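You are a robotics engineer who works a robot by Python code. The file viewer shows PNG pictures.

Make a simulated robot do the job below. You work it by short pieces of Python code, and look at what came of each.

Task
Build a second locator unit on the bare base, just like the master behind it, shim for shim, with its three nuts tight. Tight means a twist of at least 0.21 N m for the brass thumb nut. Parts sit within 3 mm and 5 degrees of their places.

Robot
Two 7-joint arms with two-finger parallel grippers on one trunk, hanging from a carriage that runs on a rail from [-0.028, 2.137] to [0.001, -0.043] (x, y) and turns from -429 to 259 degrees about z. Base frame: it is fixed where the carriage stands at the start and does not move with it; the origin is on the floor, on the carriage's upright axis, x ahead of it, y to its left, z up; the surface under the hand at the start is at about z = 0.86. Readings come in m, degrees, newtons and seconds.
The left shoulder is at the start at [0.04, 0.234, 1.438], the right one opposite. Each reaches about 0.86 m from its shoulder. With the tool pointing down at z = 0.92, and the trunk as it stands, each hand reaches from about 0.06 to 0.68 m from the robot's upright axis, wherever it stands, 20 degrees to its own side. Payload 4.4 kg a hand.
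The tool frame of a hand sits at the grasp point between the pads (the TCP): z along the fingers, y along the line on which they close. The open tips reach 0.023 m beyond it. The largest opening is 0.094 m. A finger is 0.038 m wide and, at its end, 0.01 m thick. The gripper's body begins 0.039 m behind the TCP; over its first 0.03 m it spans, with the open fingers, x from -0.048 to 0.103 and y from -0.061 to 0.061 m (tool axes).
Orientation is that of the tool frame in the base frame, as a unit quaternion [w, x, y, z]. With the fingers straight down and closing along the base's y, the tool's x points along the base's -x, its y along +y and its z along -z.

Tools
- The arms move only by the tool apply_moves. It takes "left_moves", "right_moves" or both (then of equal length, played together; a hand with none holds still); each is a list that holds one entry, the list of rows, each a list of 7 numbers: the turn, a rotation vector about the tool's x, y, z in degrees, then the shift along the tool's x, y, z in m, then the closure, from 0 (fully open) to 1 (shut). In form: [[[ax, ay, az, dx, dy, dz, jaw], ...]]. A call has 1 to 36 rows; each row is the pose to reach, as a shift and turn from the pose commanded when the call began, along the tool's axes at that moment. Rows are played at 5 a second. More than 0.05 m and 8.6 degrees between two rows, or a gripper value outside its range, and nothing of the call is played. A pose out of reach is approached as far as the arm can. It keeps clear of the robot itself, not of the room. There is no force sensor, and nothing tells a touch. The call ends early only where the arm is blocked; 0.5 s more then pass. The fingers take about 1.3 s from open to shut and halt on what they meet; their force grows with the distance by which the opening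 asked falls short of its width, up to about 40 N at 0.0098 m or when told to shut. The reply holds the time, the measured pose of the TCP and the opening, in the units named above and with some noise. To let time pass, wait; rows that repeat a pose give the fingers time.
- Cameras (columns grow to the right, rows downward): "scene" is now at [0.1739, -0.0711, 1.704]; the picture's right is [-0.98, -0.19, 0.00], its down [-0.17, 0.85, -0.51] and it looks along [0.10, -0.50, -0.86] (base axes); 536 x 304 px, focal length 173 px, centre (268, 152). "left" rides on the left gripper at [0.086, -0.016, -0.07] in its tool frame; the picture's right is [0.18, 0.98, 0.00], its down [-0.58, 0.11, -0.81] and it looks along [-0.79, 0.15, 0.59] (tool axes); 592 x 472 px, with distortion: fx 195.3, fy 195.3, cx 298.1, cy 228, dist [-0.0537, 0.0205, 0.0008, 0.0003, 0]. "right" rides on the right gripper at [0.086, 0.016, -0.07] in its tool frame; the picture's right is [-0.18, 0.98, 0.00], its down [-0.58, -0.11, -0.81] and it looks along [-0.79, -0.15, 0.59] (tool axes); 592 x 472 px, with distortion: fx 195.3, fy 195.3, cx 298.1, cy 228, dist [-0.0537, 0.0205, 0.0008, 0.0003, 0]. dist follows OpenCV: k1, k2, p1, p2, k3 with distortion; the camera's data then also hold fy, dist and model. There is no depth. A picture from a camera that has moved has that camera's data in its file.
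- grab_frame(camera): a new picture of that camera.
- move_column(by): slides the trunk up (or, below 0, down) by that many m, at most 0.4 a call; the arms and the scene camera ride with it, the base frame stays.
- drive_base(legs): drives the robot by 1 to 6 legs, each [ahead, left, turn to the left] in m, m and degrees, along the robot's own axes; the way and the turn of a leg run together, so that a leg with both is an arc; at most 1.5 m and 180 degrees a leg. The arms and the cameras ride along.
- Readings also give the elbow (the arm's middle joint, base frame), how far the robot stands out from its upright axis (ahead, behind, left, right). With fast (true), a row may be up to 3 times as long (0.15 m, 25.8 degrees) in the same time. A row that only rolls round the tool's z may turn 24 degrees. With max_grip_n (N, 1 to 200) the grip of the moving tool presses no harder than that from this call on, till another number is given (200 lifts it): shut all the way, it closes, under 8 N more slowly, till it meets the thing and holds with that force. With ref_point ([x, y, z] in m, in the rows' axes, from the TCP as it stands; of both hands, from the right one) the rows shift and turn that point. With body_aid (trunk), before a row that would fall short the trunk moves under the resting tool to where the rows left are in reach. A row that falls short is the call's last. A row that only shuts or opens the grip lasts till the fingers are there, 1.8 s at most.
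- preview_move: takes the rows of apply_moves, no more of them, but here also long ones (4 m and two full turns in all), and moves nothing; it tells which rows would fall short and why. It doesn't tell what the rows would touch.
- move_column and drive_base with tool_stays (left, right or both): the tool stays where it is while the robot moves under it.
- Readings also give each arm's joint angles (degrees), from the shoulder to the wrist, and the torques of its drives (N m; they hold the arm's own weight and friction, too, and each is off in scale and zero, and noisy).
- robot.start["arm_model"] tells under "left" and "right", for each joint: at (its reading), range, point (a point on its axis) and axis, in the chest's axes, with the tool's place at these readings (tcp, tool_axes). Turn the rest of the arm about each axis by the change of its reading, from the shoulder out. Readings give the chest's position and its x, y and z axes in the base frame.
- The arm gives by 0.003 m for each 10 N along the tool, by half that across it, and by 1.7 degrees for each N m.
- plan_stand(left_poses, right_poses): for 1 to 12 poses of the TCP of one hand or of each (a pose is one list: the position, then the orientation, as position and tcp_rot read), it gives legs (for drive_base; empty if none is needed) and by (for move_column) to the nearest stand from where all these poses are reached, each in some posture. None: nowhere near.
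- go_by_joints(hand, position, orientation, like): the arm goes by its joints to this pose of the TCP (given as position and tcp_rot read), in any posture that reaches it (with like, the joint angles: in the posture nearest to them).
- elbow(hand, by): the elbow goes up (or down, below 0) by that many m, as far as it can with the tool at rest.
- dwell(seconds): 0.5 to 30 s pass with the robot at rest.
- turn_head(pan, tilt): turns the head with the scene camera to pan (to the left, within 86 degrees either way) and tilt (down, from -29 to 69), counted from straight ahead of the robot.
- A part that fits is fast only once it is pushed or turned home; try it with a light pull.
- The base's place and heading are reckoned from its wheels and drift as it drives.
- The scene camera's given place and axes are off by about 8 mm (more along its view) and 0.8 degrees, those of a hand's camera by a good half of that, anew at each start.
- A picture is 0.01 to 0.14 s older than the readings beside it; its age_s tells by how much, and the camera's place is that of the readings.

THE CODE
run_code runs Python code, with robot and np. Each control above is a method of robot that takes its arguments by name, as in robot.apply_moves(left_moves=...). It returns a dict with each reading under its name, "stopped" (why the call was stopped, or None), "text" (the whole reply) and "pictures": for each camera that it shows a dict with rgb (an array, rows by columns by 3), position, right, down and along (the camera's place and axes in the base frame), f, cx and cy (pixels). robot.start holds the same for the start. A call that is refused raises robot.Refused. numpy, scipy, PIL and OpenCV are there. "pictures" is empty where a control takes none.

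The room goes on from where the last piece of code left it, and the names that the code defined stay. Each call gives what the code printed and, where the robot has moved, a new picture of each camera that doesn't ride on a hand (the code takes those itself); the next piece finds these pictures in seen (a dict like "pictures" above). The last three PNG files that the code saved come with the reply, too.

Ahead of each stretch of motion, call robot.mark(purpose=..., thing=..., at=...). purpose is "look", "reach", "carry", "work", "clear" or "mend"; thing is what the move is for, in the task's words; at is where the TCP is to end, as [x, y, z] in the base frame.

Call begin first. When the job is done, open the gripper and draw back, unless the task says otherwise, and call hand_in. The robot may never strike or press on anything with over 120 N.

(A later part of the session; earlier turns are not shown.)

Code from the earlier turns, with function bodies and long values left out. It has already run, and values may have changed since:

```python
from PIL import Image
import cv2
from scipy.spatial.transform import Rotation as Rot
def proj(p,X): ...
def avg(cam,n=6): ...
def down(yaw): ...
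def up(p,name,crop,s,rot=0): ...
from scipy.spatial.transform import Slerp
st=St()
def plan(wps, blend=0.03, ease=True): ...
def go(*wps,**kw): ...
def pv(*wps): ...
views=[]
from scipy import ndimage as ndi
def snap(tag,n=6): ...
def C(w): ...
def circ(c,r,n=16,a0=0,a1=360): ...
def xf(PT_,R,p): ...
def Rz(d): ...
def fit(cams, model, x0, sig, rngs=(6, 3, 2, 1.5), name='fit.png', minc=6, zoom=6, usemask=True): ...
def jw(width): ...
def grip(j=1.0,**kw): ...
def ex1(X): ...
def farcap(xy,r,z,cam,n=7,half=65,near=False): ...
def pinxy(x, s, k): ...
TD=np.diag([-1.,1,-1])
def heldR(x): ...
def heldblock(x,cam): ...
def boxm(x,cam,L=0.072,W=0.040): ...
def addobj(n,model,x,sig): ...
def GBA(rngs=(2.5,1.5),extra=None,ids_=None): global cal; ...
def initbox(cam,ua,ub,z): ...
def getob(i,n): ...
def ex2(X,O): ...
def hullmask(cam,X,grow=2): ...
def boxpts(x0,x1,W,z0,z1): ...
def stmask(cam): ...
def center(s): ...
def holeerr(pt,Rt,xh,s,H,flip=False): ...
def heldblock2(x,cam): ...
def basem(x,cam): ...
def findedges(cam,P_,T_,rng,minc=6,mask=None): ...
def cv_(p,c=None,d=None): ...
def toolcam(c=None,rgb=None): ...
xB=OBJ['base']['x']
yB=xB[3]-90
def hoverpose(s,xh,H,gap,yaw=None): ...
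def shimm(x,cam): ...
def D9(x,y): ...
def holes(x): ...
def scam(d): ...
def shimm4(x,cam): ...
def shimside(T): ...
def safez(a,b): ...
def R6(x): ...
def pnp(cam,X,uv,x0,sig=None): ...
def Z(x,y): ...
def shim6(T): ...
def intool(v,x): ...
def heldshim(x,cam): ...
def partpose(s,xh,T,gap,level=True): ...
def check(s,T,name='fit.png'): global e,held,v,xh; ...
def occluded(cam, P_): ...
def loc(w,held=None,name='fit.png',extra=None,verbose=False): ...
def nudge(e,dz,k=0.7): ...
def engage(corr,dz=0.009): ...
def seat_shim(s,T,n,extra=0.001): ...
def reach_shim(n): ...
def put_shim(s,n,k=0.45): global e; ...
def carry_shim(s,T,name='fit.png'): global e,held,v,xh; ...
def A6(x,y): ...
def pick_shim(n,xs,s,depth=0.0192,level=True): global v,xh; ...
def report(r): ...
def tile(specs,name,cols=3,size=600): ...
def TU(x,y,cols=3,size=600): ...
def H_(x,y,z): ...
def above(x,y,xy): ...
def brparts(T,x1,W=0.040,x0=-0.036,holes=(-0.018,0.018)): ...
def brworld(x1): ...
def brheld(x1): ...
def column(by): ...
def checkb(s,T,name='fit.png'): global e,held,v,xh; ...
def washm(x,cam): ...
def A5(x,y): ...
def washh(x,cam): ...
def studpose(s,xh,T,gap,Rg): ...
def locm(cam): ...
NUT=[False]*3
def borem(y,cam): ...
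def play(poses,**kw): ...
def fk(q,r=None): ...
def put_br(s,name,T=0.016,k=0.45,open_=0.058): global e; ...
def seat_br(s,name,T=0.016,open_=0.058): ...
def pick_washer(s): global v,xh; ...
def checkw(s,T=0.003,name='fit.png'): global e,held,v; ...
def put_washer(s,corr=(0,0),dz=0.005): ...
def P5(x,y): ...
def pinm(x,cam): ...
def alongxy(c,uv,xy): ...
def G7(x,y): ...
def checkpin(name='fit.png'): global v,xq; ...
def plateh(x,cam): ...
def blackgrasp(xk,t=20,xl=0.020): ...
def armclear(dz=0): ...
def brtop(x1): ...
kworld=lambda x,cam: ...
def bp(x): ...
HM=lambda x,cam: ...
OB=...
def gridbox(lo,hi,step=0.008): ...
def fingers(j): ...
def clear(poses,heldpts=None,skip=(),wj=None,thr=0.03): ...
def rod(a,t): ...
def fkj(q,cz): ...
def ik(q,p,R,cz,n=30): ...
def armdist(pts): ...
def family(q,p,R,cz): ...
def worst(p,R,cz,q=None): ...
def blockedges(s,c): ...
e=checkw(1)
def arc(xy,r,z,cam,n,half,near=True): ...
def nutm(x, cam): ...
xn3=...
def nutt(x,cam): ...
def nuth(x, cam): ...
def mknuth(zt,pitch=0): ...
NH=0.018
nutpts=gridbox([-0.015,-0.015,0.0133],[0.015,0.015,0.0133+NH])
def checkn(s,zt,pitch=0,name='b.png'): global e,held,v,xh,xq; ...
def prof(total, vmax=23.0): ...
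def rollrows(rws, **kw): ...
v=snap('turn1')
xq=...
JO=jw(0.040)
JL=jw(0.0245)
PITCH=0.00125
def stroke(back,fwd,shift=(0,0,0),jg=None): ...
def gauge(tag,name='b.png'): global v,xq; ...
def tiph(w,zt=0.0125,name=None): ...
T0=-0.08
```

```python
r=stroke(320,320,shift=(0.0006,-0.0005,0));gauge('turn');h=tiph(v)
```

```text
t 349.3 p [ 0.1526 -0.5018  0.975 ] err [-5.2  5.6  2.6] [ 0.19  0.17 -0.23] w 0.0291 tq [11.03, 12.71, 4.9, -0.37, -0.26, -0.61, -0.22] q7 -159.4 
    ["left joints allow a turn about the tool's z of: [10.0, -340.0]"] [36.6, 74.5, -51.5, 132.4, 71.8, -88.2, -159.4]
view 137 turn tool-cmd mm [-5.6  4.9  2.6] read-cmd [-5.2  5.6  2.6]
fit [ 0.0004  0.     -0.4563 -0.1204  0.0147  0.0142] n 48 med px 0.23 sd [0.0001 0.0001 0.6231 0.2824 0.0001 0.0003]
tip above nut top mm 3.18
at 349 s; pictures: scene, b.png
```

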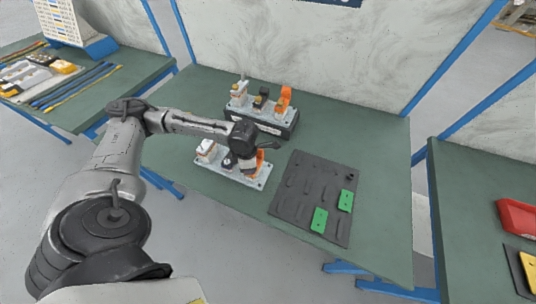

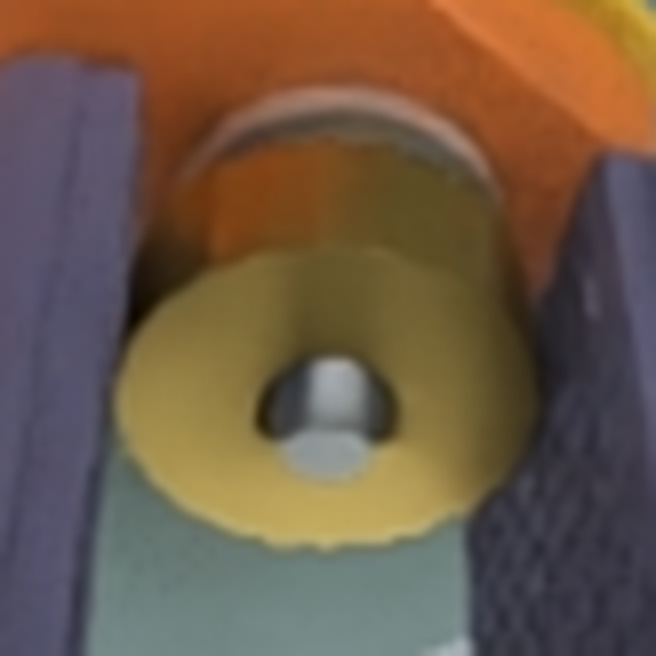

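```python
def regrip(back,shift=(0,0,0)):
    B=prof(-back);shift=np.array(shift,float)
    return rollrows([(0,np.zeros(3),JO)]+[(a,shift*a/B[-1],JO) for a in B]+[(-back,shift,1.0)])
def turn(a,n=None):
    n=n or max(2,int(np.ceil(a/8)))
    return rollrows([(a*(i+1)/n,np.array([0,0,-PITCH*a*(i+1)/n/360]),1.0) for i in range(n)])
regrip(240,(0,0,0.0005));gauge('regrip');tiph(v)
turn(20);gauge('snug','c.png');tiph(v)
```

```text
t 353.3 p [ 0.1509 -0.5044  0.9744] err [-6.9  3.   1.5] [ 0.08 -0.08 -0.07] w 0.029 tq [10.51, 14.03, 4.62, 1.42, 0.09, -0.85, -0.06] q7 78.5 
    ["left joints allow a turn about the tool's z of: [250.0, -100.0]"] [23.8, 69.7, -35.8, 132.0, 69.2, -94.8, 78.5]
view 138 regrip tool-cmd mm [-6.7  2.3  1.2] read-cmd [-6.9  3.   1.5]
fit [ 0.0005 -0.0001 -0.0127 -0.0254  0.0147  0.0151] n 48 med px 0.24 sd [0.0001 0.0001 0.2793 0.2746 0.0001 0.0002]
tip above nut top mm 2.99
t 354.3 p [ 0.1505 -0.5042  0.9744] err [-7.3  3.2  1.6] [-0.04  0.25  0.89] w 0.0282 tq [9.67, 15.03, 4.32, 1.1, 0.0, -1.1, -0.36] q7 59.7 
    ["left joints allow a turn about the tool's z of: [230.0, -120.0]"] [24.8, 70.5, -37.3, 132.0, 69.6, -93.5, 59.7]
view 139 snug tool-cmd mm [-7.4  2.5  2. ] read-cmd [-7.3  3.2  1.6]
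fit [ 0.0004 -0.0001  0.04   -0.1331  0.0147  0.0111] n 49 med px 0.17 sd [0.0001 0.0001 0.2691 0.2903 0.0001 0.0002]
tip above nut top mm 3.13
at 354 s; pictures: scene, b.png, c.png
```

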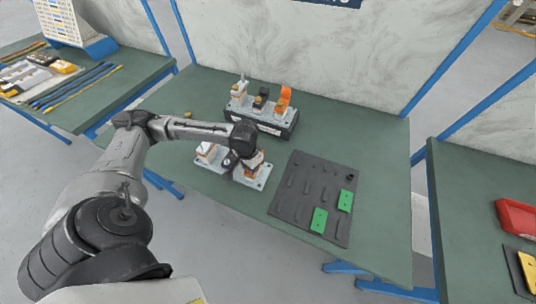

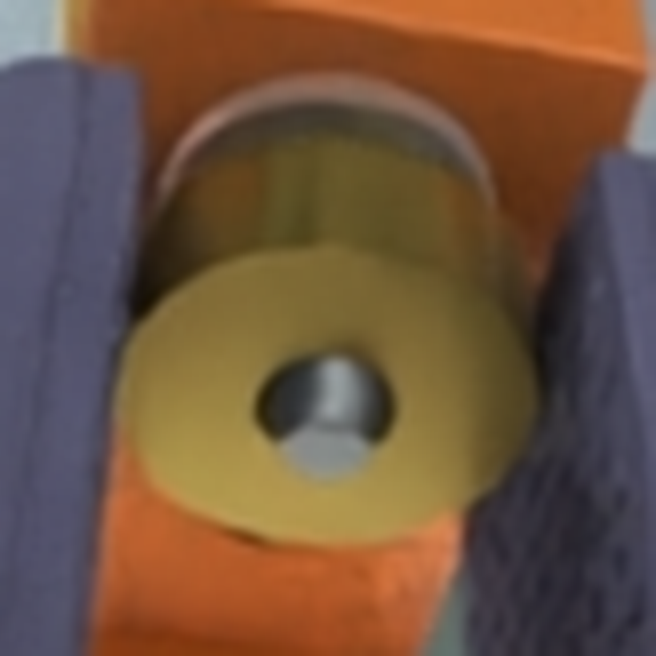

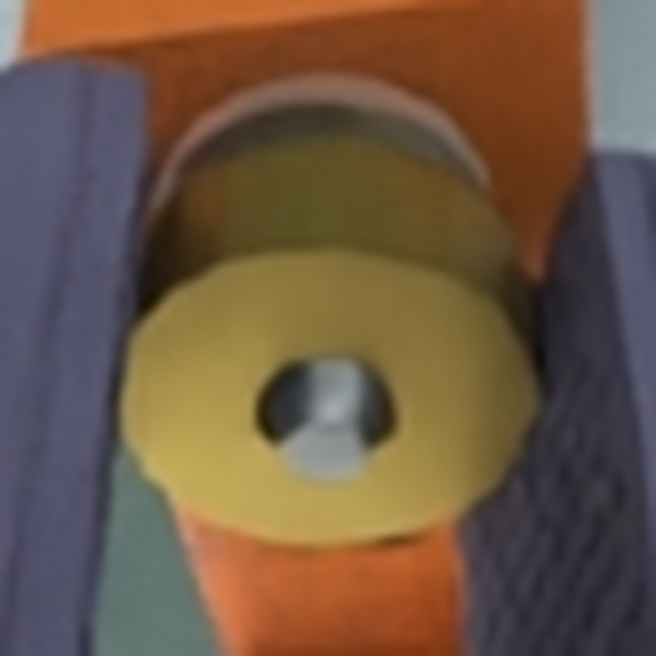

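```python
turn(15);gauge('snug','c.png');tiph(v)
print(v['wR'] is not None, Rot.from_matrix(v['wR']@st.R.T).as_rotvec(degrees=True))
```

```text
t 355.2 p [ 0.1505 -0.5045  0.9752] err [-7.3  2.9  2.5] [0.1  0.31 0.59] w 0.0282 tq [10.32, 14.57, 4.34, 0.84, 0.14, -0.98, -0.32] q7 44.7 
    ["left joints allow a turn about the tool's z of: [220.0, -130.0]"] [25.9, 70.7, -38.6, 132.1, 69.7, -93.2, 44.7]
view 140 snug tool-cmd mm [-7.4  2.5  2.7] read-cmd [-7.3  2.9  2.5]
fit [ 0.0003 -0.0001 -0.0175 -0.0139  0.0147  0.0149] n 50 med px 0.25 sd [0.0001 0.0001 0.2699 0.2652 0.0001 0.0002]
tip above nut top mm 3.21
True [0.0126 0.1917 0.4029]
at 355 s; pictures: scene, c.png
```

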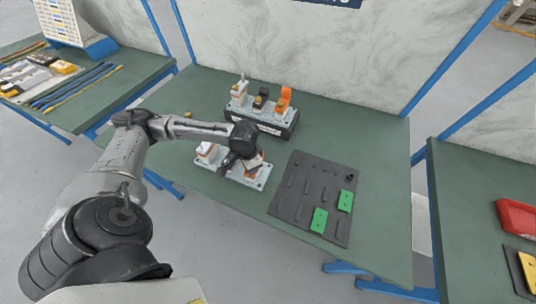

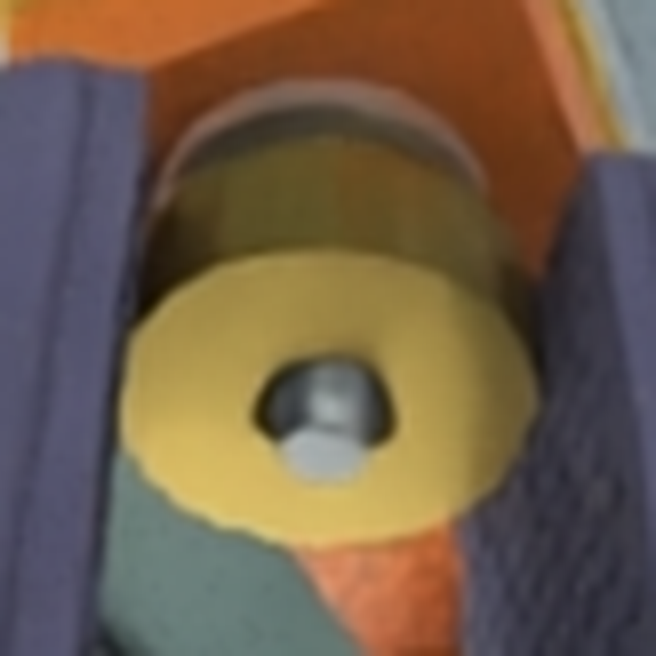

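```python
r=robot.grab_frame(camera='left');print(list(r.keys()))
def outline(w,zt=0.0125):
    c=toolcam(rgb=w['rgb']);x=fit([c],lambda x,cam: xf(circ((0,0,0),x[2],40),TD,np.array([x[0],x[1],zt])),[0,0,0.0146],[.003,.002,.0003],rngs=(5,3,2,1.5),name=None,minc=3)
    a=np.radians(np.arange(0,360,1.0));rr=np.linspace(0.0125,0.0168,44)
    P_=np.stack([x[0]+rr[:,None]*np.cos(a),x[1]+rr[:,None]*np.sin(a),np.full((44,360),zt)],-1).reshape(-1,3);uv=proj(c,P_)
    im=np.stack([ndi.map_coordinates(w['rgb'][...,k].astype(float),[uv[:,1],uv[:,0]],order=3) for k in range(3)],-1).reshape(44,360,3)
    return np.clip(im,0,255).astype(np.uint8)
Image.fromarray(np.concatenate([outline(views[i]) for i in (137,138,139,140)],0)).resize((1440,44*4*4),Image.LANCZOS).save('a.png')
```

```text
['stopped', 'text', 'taken', 'pictures']
fit [ 0.0004 -0.      0.0147] n 34 med px 0.14 sd [0.0001 0.0001 0.0001]
fit [ 0.0005 -0.0001  0.0147] n 34 med px 0.23 sd [0.0001 0.0001 0.0001]
fit [ 0.0004 -0.0001  0.0146] n 37 med px 0.14 sd [0.0001 0.0001 0.0001]
fit [ 0.0003 -0.0001  0.0147] n 37 med px 0.22 sd [0.0001 0.0001 0.0001]
at 355 s; pictures: a.png
```

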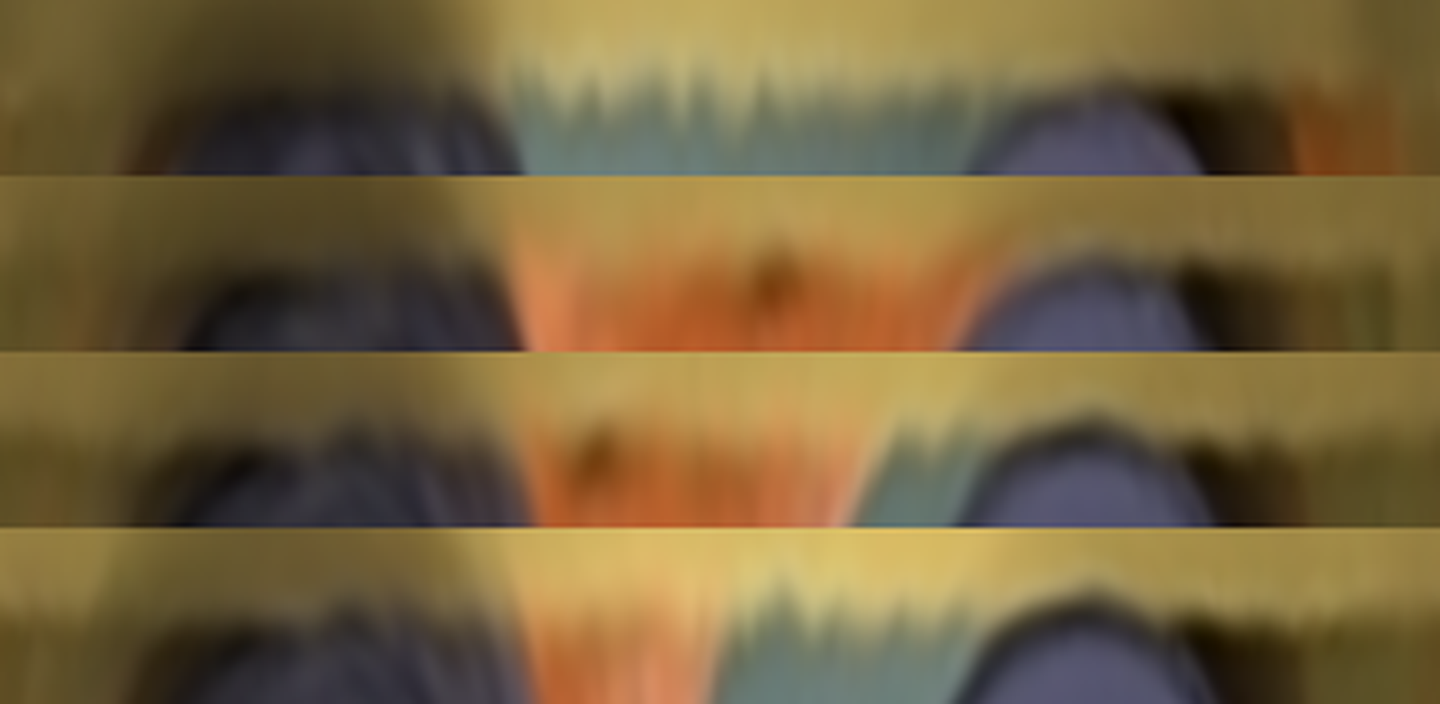

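```python
turn(22.5);gauge('snug','c.png');tiph(v)
print(Rot.from_matrix(v['wR']@st.R.T).as_rotvec(degrees=True))
Image.fromarray(np.concatenate([outline(views[i]) for i in (139,140,141)],0)).resize((1440,44*3*4),Image.LANCZOS).save('a.png')
```

```text
t 356.1 p [ 0.1503 -0.5041  0.9752] err [-7.5  3.3  2.5] [0.26 0.32 0.75] w 0.0281 tq [10.21, 15.63, 4.4, -0.18, -0.09, -1.36, -0.49] q7 22.5 
    ["left joints allow a turn about the tool's z of: [190.0, -160.0]"] [27.2, 71.4, -40.2, 132.0, 70.2, -92.2, 22.5]
view 141 snug tool-cmd mm [-7.5  2.7  2.1] read-cmd [-7.5  3.3  2.5]
fit [ 0.0002 -0.0001 -0.0613  0.1249  0.0146  0.0148] n 50 med px 0.18 sd [0.0001 0.0001 0.2722 0.2838 0.0001 0.0002]
tip above nut top mm 3.22
[0.1763 0.275  0.5762]
fit [ 0.0004 -0.0001  0.0146] n 37 med px 0.14 sd [0.0001 0.0001 0.0001]
fit [ 0.0003 -0.0001  0.0147] n 37 med px 0.22 sd [0.0001 0.0001 0.0001]
fit [ 0.0002 -0.0001  0.0147] n 37 med px 0.13 sd [0.0001 0.0001 0.0001]
at 356 s; pictures: scene, c.png, a.png
```

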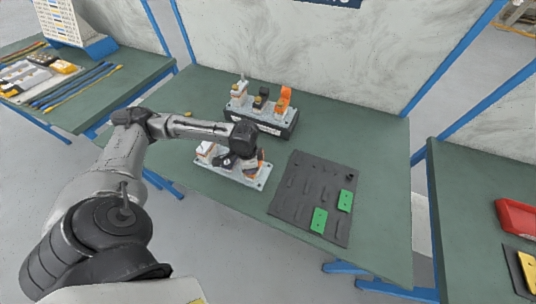

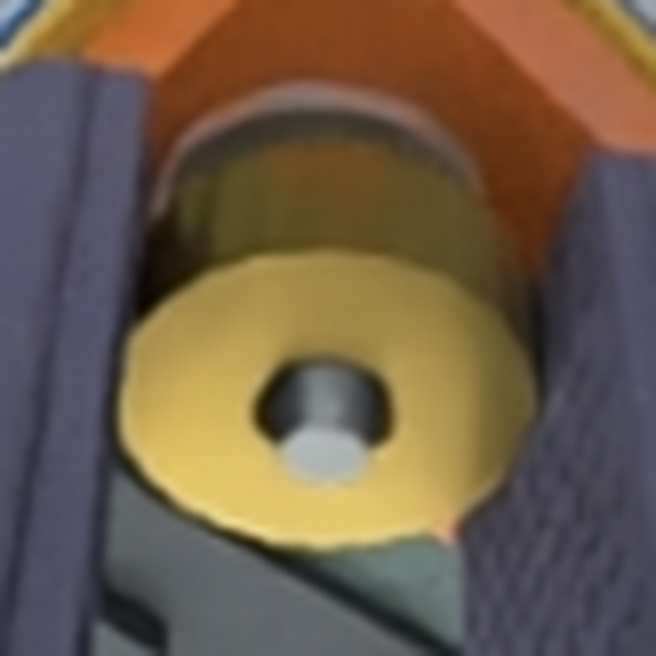

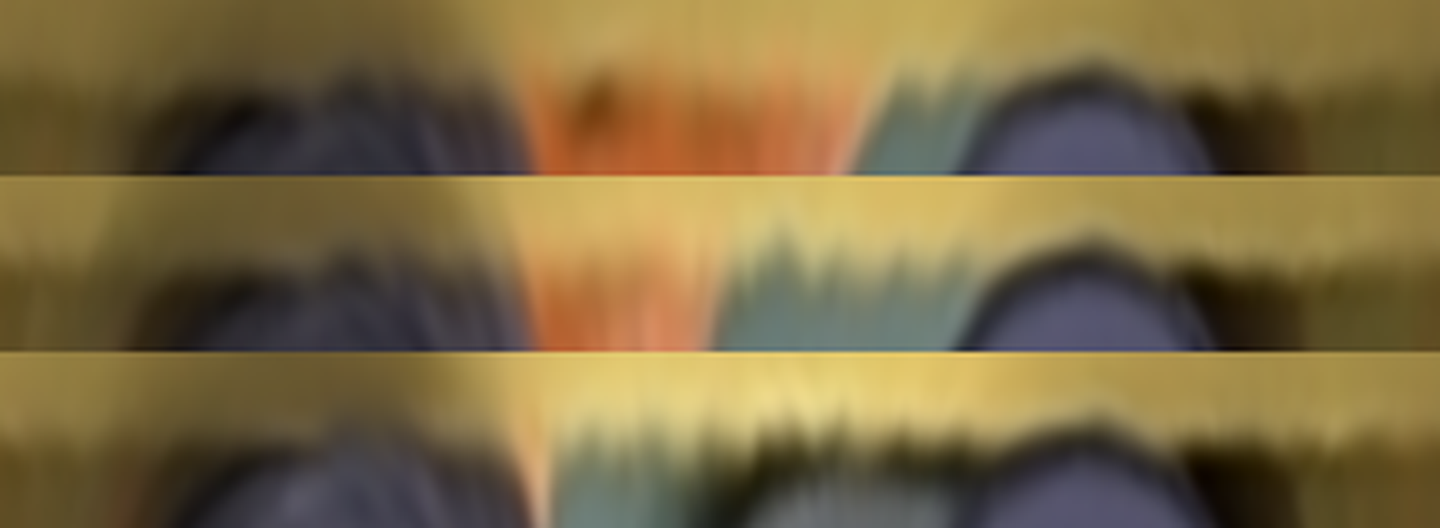

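```python
robot.mark(purpose='clear',thing='brass thumb nut',at=st.p.tolist())
grip(jw(0.046));NUT[2]=True
OB['nut2']=([0.136,-0.52,0.9],[0.167,-0.489,0.966])
sc=avg('scene',10);s_=8;crop=(200,105,290,195)
im=np.array(Image.fromarray(sc['rgb']).crop(crop).resize((90*s_,90*s_),Image.LANCZOS))
w=snap('nut2 done')
P_=np.array([[0.103,0.061,-0.039],[0.103,-0.061,-0.039],[-0.048,0.061,-0.039],[-0.048,-0.061,-0.039],[0.086,-0.016,-0.07],[0,0,0]])@w['wR'].T+w['wp']
uv=proj(sc,P_)
for u in uv: cv2.circle(im,(int((u[0]-crop[0]+0.5)*s_),int((u[1]-crop[1]+0.5)*s_)),3,(255,0,255),-1)
Image.fromarray(im).save('a.png');up(w,'b.png',(100,0,500,320),3)
```

```text
t 356.9 p [ 0.1552 -0.5048  0.9752] err [-2.6  2.6  2.5] [0.08 0.14 0.02] w 0.0465 tq [10.88, 12.47, 4.72, 1.68, 0.15, -0.22, -0.09] q7 21.6 
view 142 nut2 done tool-cmd mm [-3.   2.2  2.1] read-cmd [-2.6  2.6  2.5]
at 357 s; pictures: scene, a.png, b.png
```

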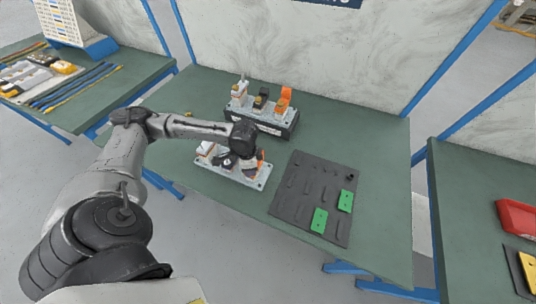

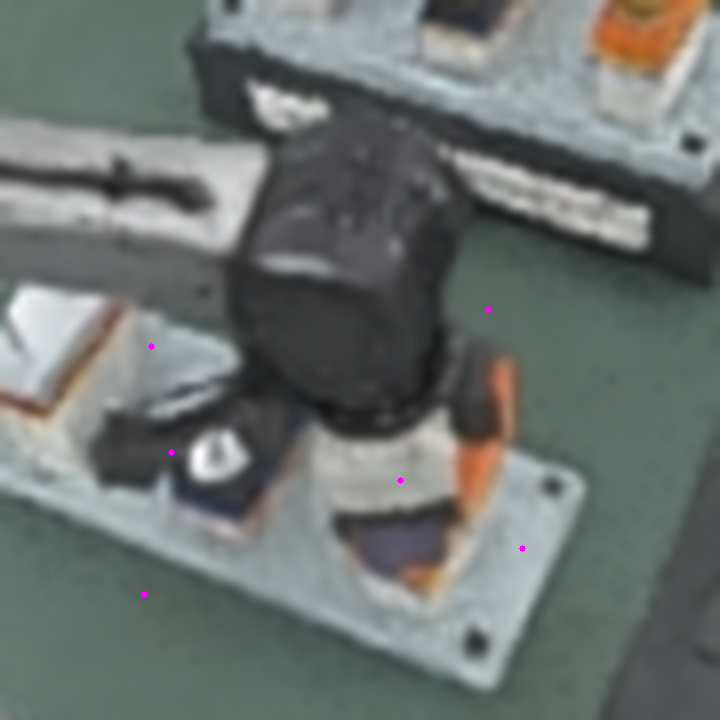

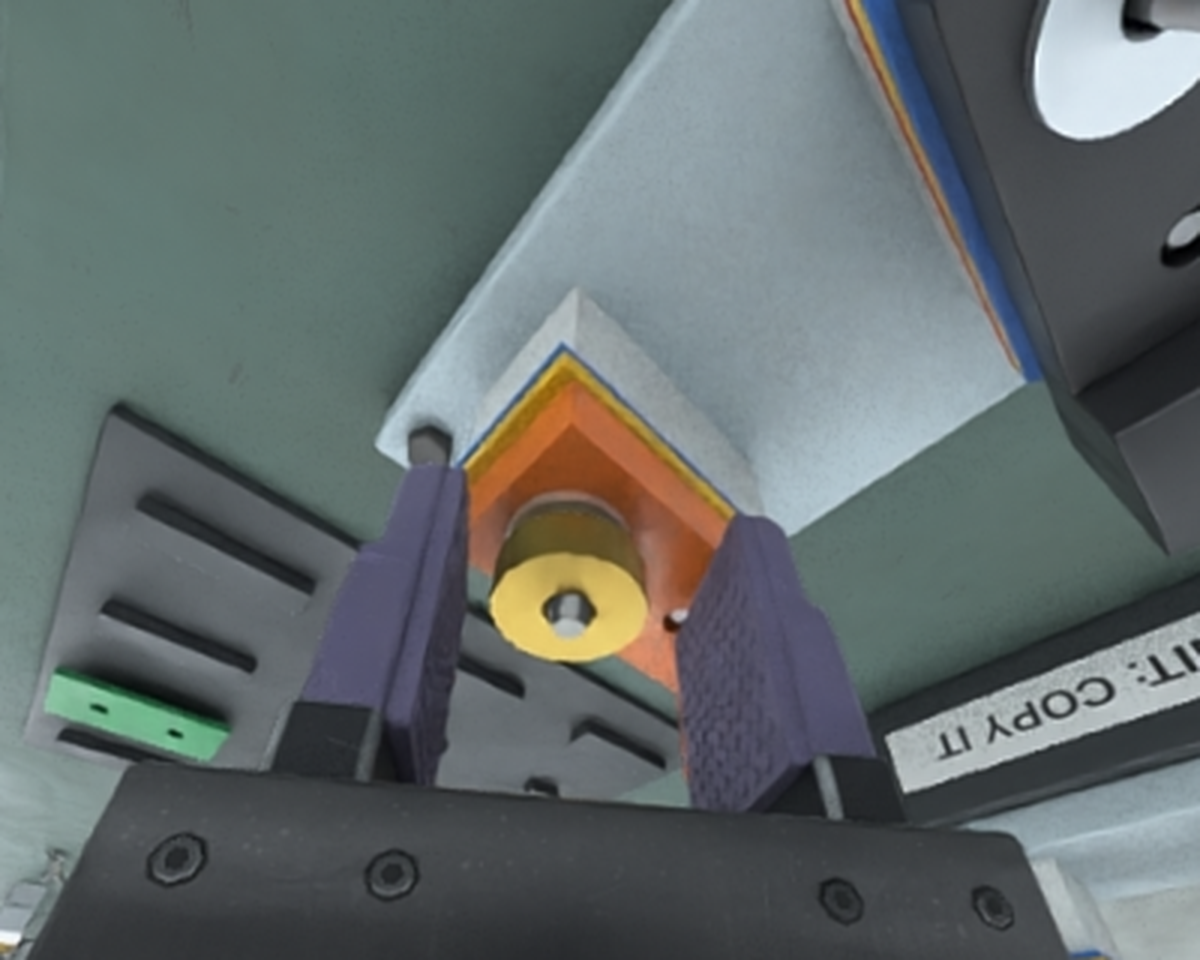

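```python
n3=xn3[:2].copy();Rn=down(-135)
wps=[dict(p=st.p+[-0.003,0,0.07],v=0.16,b=0.03),dict(p=[0.36,-0.53,1.06],R=Rn,b=0.05),dict(p=[0.56,-0.63,1.04],b=0.06),dict(p=[n3[0]+0.004,n3[1]-0.002,0.95],b=0.02),dict(p=[n3[0]+0.004,n3[1]-0.002,0.910],v=0.1)]
ps=plan(wps);clear(ps);r=pv(*wps,dict(p=[n3[0]+0.004,n3[1]-0.002,0.886],v=0.03))
W=[worst(ps[i][0],ps[i][1],1.2437) for i in range(0,len(ps),2)];print([w_['worst'] for w_ in W]);print([w_['q3'] for w_ in W])
assert 'every row' in r['text'] and min(w_['worst'][0] for w_ in W)>0.075
robot.mark(purpose='reach',thing='brass thumb nut',at=[*n3.tolist(),0.889])
go(*wps);print(st.r['left_joint angles'])
v=snap('hover n3');up(v,'a.png',(100,0,500,320),3)
xn=fit([C(v)],nutt,[*n3,0.8763,0.0146],[.004,.004,.0004,.0003],rngs=(8,5,3,2),name='b.png')
print(xn[:3]-v['wp'])
```

```text
19 rows; near: {('fing', 'bench'): (0.0279, 18), ('fing', 'pin0'): (0.0292, 7), ('fing', 's2'): (0.0116, 0), ('fing', 'stud2'): (0.0098, 0), ('fing', 'nose2'): (0.019, 1), ('fing', 'nut2'): (0.0, 0)}
23 rows: every row is in reach
[(0.114, 'stud0'), (0.145, 'stud0'), (0.228, 'pin0'), (0.201, 'stud0'), (0.207, 'pin0'), (0.215, 'pin0'), (0.218, 's0'), (0.254, 'm0'), (0.135, 'pin0'), (0.139, 'pin0')]
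[(-144, -10), (-146, -14), (-142, -15), (-138, -35), (-129, -45), (-130, -47), (-135, -44), (-143, 42), (-141, 146), (-142, 143)]
t 361.2 p [ 0.6285 -0.6897  0.9127] err [-3.5  3.1  2.7] [0.06 0.15 0.18] w 0.0465 tq [9.25, 21.96, 2.62, -2.03, 0.26, -0.03, -0.02] q7 -69.1 
[37.5, 75.3, -51.2, 29.7, 95.4, -73.7, -69.1]
view 143 hover n3 tool-cmd mm [-3.5  2.4  2.3] read-cmd [-3.5  3.1  2.7]
fit [ 0.6295 -0.6905  0.8763  0.0145] n 40 med px 0.12 sd [0.0002 0.0003 0.0004 0.0001]
[ 0.001  -0.0001 -0.0361]
at 361 s; pictures: scene, a.png, b.png
```

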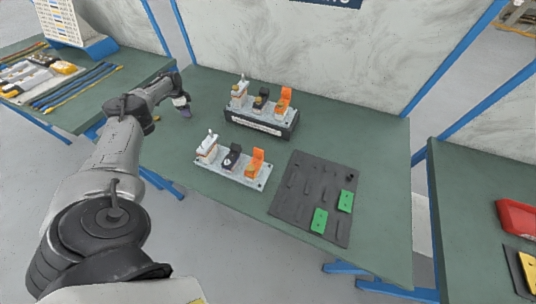

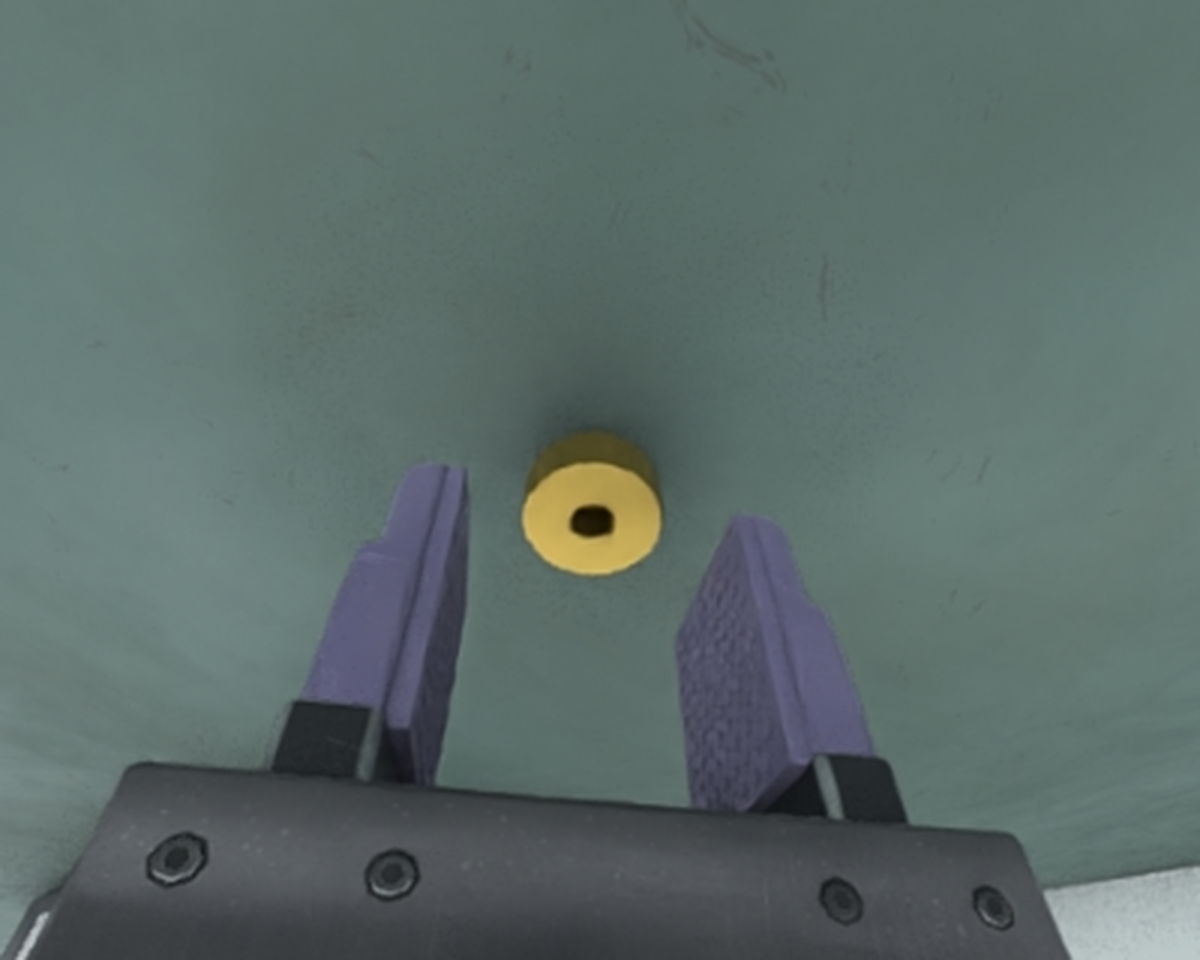

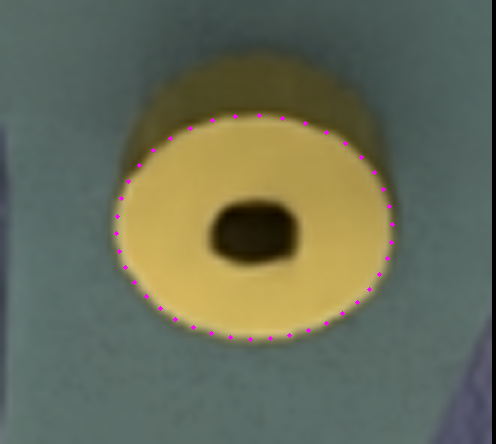

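```python
d=np.array([0.0006,0,-0.023])
go(dict(p=st.p+d+[0,0,0.006],v=0.045,b=0.003),dict(p=st.p+d,v=0.025))
robot.mark(purpose='carry',thing='brass thumb nut',at=[*pinxy(xB,1,0).tolist(),0.966])
grip(1.0)
v=snap('grip n3');zt=v['wp'][2]-0.8763;print(zt)
xq=fit([toolcam(rgb=v['rgb'])],mknuth(zt),[0,0,0,0,0.0146,0.011],[.003,.001,.5,.3,.0005,.0003],rngs=(5,3,2,1.5),name='b.png',minc=3)
xh=np.array([xq[0],xq[1],zt])
Rg=down(yB);pg=studpose(1,xh,NH,0.004,Rg)+[0.0028,-0.0025,-0.001];print(pg)
sl=Slerp([0,1],Rot.from_matrix([st.R,Rg]))
wps=[dict(p=st.p+[0,0,0.06],v=0.15,b=0.03),dict(p=[0.52,-0.60,1.05],R=sl(0.4).as_matrix(),b=0.06),dict(p=[0.28,-0.505,1.055],R=Rg,b=0.03),dict(p=pg+[0,0,0.02],v=0.12,b=0.01),dict(p=pg,v=0.05)]
ps=plan(wps);clear(ps,nutpts,wj=0.03);r=pv(*wps)
W=[worst(ps[i][0],ps[i][1],1.2437) for i in range(0,len(ps),2)];print([w_['worst'] for w_ in W]);print([w_['q3'] for w_ in W],st.r['left_joint angles'])
```

```text
t 362.9 p [ 0.6278 -0.6878  0.8893] err [-4.8  5.   2.3] [0.06 0.15 0.18] w 0.0465 tq [9.67, 21.91, 2.14, -1.75, 0.22, -0.07, -0.01] q7 -71.8 
t 364.0 p [ 0.6275 -0.69    0.8896] err [-5.1  2.8  2.6] [0.06 0.15 0.18] w 0.0279 tq [9.88, 21.22, 2.07, -2.13, 0.17, -0.13, -0.05] q7 -71.7 
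view 144 grip n3 tool-cmd mm [-5.1  2.8  1.8] read-cmd [-5.1  2.8  2.6]
0.012527014610636877
fit [ 0.0004 -0.0001 -0.0108 -0.0245  0.0146  0.0109] n 45 med px 0.13 sd [0.0001 0.0001 0.3844 0.2683 0.0001 0.0002]
[ 0.2606 -0.5058  0.9858]
18 rows; near: {('fing', 'bench'): (0.0121, 0), ('fing', 'pin0'): (0.0239, 9), ('fing', 'stud1'): (0.0113, 17), ('fing', 'nose1'): (0.0265, 17), ('held', 'bench'): (0.0044, 0), ('held', 'pin0'): (0.018, 9), ('held', 's1'): (0.0235, 17), ('held', 'stud1'): (0.0015, 17), ('held', 'nose1'): (0.029, 17)}
18 rows: every row is in reach
[(0.153, 'pin0'), (0.121, 'stud0'), (0.213, 's0'), (0.224, 'pin0'), (0.211, 'pin0'), (0.203, 'stud0'), (0.199, 'stud0'), (0.191, 'stud0'), (0.179, 'pin0')]
[(-143, 145), (-144, 144), (-142, -37), (-130, -48), (-128, -47), (-133, -40), (-146, -29), (-145, -21), (-145, -20)] [37.6, 72.0, -50.8, 24.7, 94.8, -72.2, -71.7]
at 364 s; pictures: scene, b.png
```

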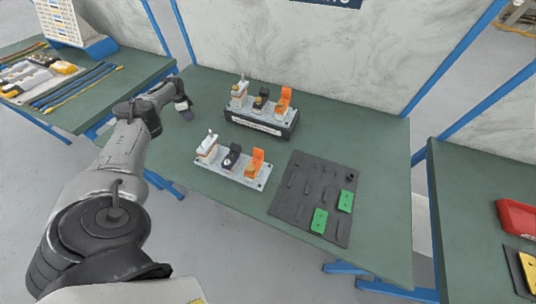

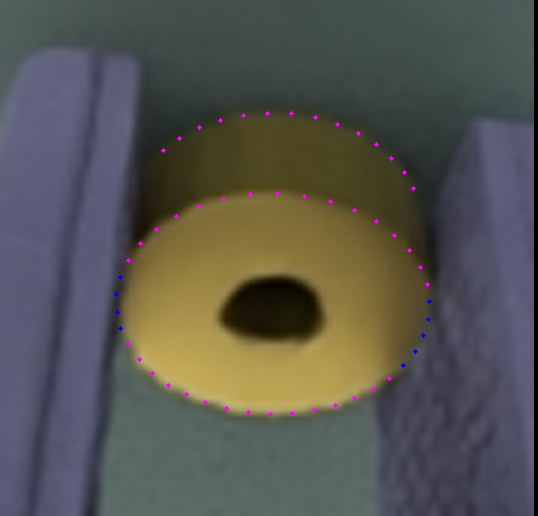

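```python
wps[1]['p']=[0.52,-0.59,1.055];wps[2]['p']=[0.28,-0.503,1.06]
go(*wps);print(st.r['left_joint angles'])
g=checkn(1,zt);up(v,'a.png',(100,0,500,320),3)
```

```text
t 367.9 p [ 0.2568 -0.5041  0.9881] err [-3.8  1.7  2.3] [ 0.08  0.24 -0.23] w 0.0279 tq [8.69, 18.03, 4.54, -0.31, 0.23, -0.04, -0.11] q7 68.6 
[4.8, 100.2, -30.5, 132.4, 80.2, -64.2, 68.6]
view 145 nut over st1 tool-cmd mm [-4.4  1.8  2.6] read-cmd [-3.8  1.7  2.3]
fit [ 0.0002 -0.0003  0.818   0.1844  0.0146  0.0111] n 48 med px 0.18 sd [0.0001 0.0001 0.5099 0.4268 0.0001 0.0002]
loc n 98 med px 0.13 vis-cmd mm [-4.6  2.2  1. ] rot [ 0.05  0.19 -0.15] blk [ 0.5  0.1 -0.3 -0.5 -0.2 -0.1]
 off mm [-1.05 -0.49] gap 4.0 nut top z 0.9743
at 368 s; pictures: scene, b.png, a.png
```

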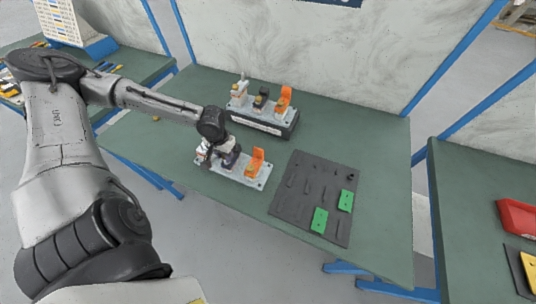

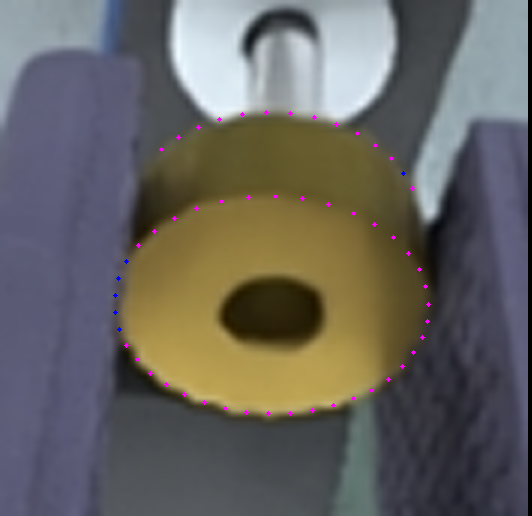

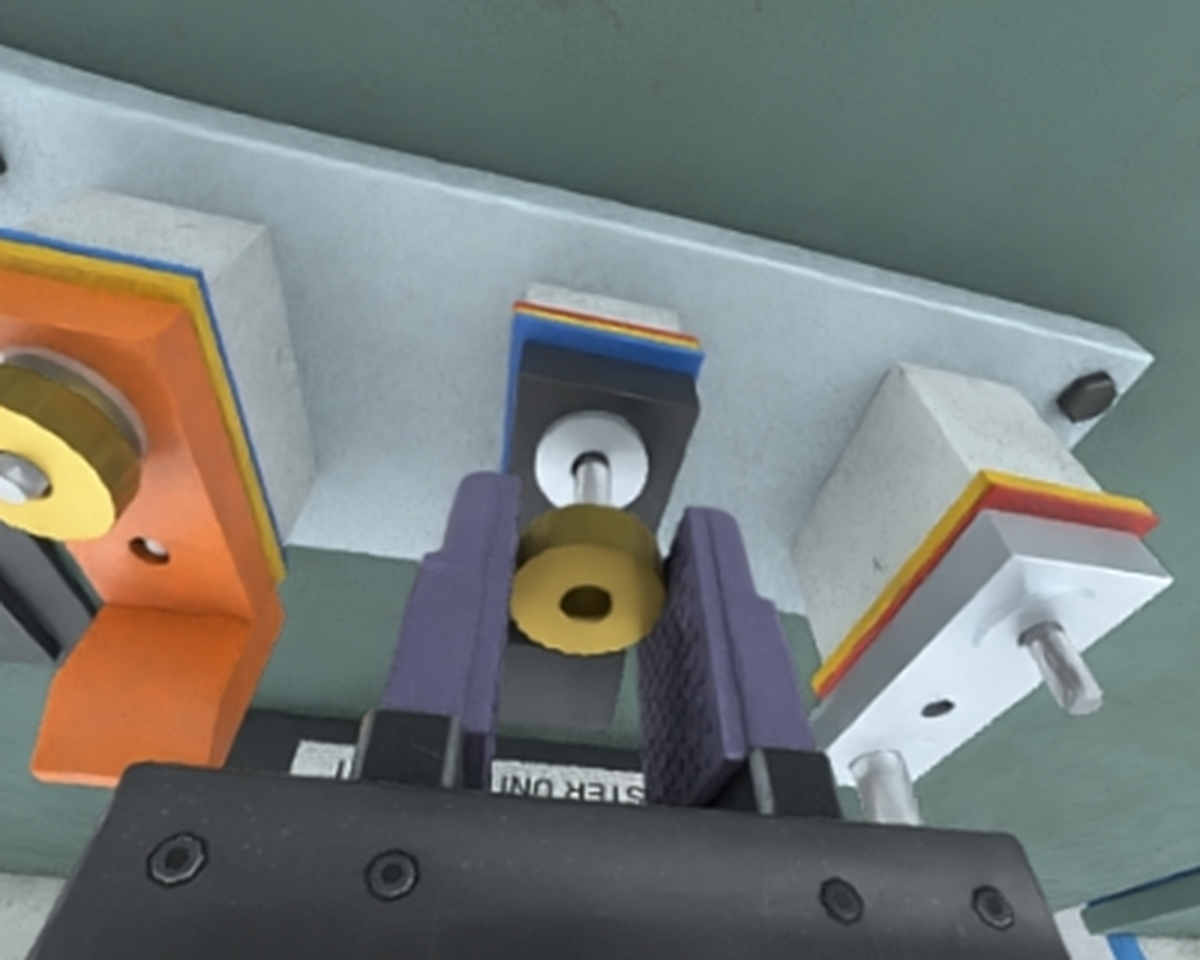

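```python
engage(-e*0.6,0.008)
g=checkn(1,zt)
```

```text
t 369.3 p [ 0.2556 -0.5034  0.9804] err [-5.6  2.2  2.6] [ 0.08  0.08 -0.15] w 0.0279 tq [8.6, 16.7, 5.04, 0.02, 0.23, 0.22, -0.11] q7 69.0 
view 146 nut over st1 tool-cmd mm [-5.3  2.2  2.3] read-cmd [-5.6  2.2  2.6]
fit [ 0.0002 -0.0003  0.4423  0.238   0.0146  0.011 ] n 48 med px 0.14 sd [0.0001 0.0001 0.4813 0.4278 0.0001 0.0002]
loc n 98 med px 0.13 vis-cmd mm [-5.   2.5  1.2] rot [ 0.09  0.05 -0.16] blk [ 0.5  0.1 -0.3 -0.5 -0.2 -0.2]
 off mm [-0.73  0.2 ] gap -3.8 nut top z 0.9665
at 369 s; pictures: scene, b.png
```

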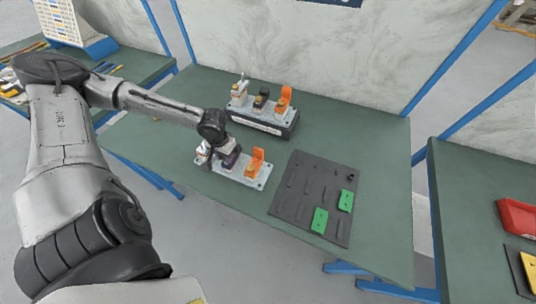

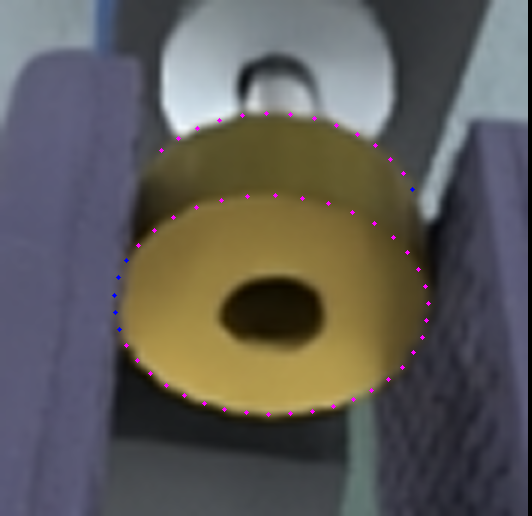

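```python
B=prof(-92,16)
rollrows([(a,np.array([0.0002,0,-0.0148])*a/B[-1],1.0) for a in B])
g=checkn(1,zt);tiph(v,zt);up(v,'a.png',(0,0,592,472),2)
```

```text
Traceback (most recent call last):
  File "code155", line 2, in <module>
    rollrows([(a,np.array([0.0002,0,-0.0148])*a/B[-1],1.0) for a in B])
    ~~~~~~~~^^^^^^^^^^^^^^^^^^^^^^^^^^^^^^^^^^^^^^^^^^^^^^^^^^^^^^^^^^^
  File "code141", line 10, in rollrows
    r=robot.apply_moves(left_moves=[[[0.,0.,float(a),*map(float,R0.T@np.array(d,float)),float(j)] for a,d,j in rws]],**kw)
Refused: row 2 steps farther than a row can; nothing moved
at 369 s; pictures: scene
```

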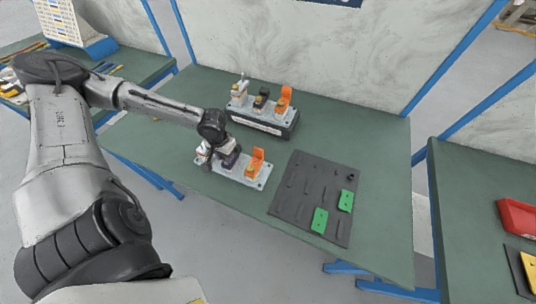

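```python
B=prof(-92,8.4)
rollrows([(a,np.array([0.0002,0,-0.0148])*a/B[-1],1.0) for a in B])
g=checkn(1,zt);tiph(v,zt);up(v,'a.png',(0,0,592,472),2)
```

```text
t 372.1 p [ 0.2577 -0.5009  0.9668] err [-3.7  4.7  3.8] [ 0.34  0.01 -0.2 ] w 0.0287 tq [8.33, 15.67, 4.43, -0.86, -0.07, 0.24, 0.11] q7 160.9 
    ["left joints allow a turn about the tool's z of: [340.0, -10.0]"] [7.1, 96.8, -34.7, 131.3, 76.5, -65.2, 160.9]
view 147 nut over st1 tool-cmd mm [-4.2  4.2  4.3] read-cmd [-3.7  4.7  3.8]
fit [-0.0003  0.0001 -0.524   0.0695  0.0146  0.0109] n 43 med px 0.17 sd [0.0001 0.0001 0.5636 0.3887 0.0001 0.0002]
loc n 21 med px 0.2 vis-cmd mm [-5.3  2.8  3. ] rot [ 0.2  -0.02 -0.16] blk [-0.1  0.4  0.2  0.   0.   0. ]
 off mm [-0.27  0.5 ] gap -16.8 nut top z 0.9535
fit [-0.0004  0.0001 -0.0566  0.0841  0.0147  0.011 ] n 43 med px 0.15 sd [0.0001 0.0001 0.2858 0.278  0.0001 0.0001]
tip above nut top mm -1.27
at 372 s; pictures: scene, b.png, a.png
```

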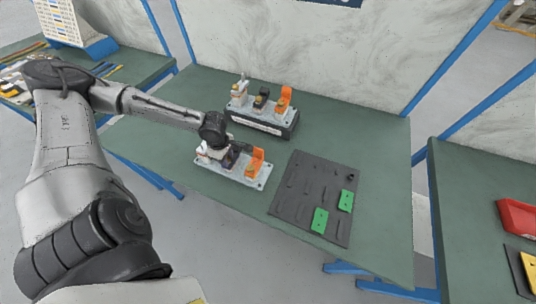

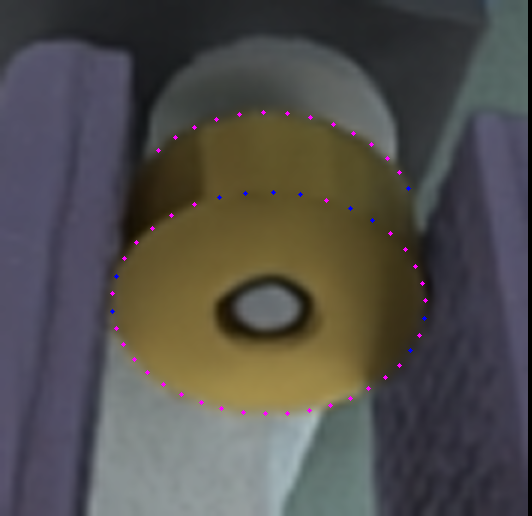

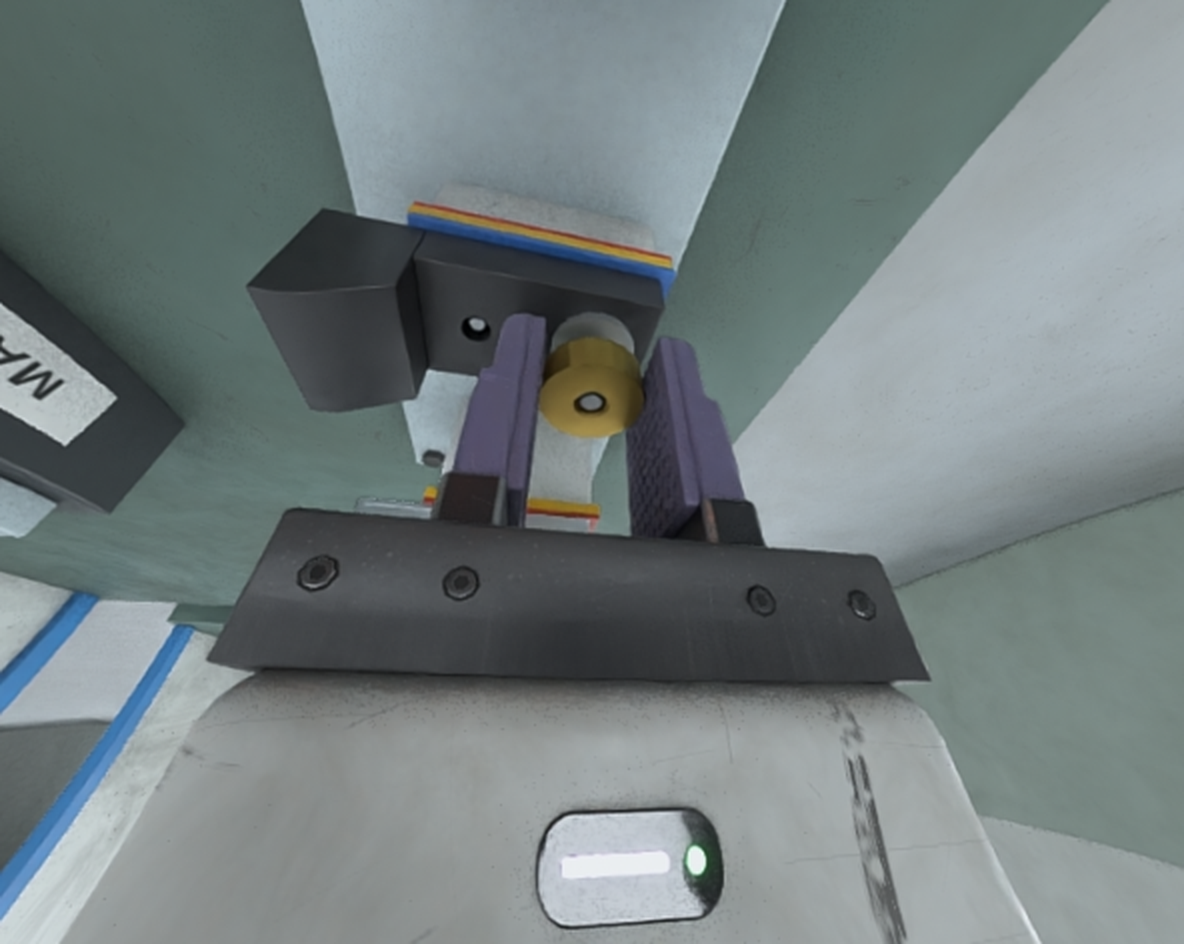

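```python
robot.mark(purpose='work',thing='brass thumb nut',at=[*pinxy(xB,1,0).tolist(),0.961])
F=prof(322)
rollrows([(a,np.array([0,0,-0.0003*a/322]),1.0) for a in F])
gauge('turn');tiph(v);up(v,'a.png',(0,0,592,472),2)
```

```text
t 375.7 p [ 0.2574 -0.501   0.9643] err [-4.   4.6  1.6] [ 0.29 -0.14 -0.37] w 0.0286 tq [9.06, 17.13, 4.74, -1.28, -0.08, 0.29, -0.14] q7 -159.6 
    ["left joints allow a turn about the tool's z of: [10.0, -330.0]"] [-9.1, 101.1, -22.1, 131.3, 77.1, -59.6, -159.6]
view 148 turn tool-cmd mm [-4.3  4.2  1.7] read-cmd [-4.   4.6  1.6]
fit [-0.0005 -0.     -0.0107 -0.0001  0.0147  0.0111] n 48 med px 0.13 sd [0.0001 0.0001 0.2622 0.2598 0.0001 0.0001]
tip above nut top mm 0.21
at 376 s; pictures: scene, b.png, a.png
```

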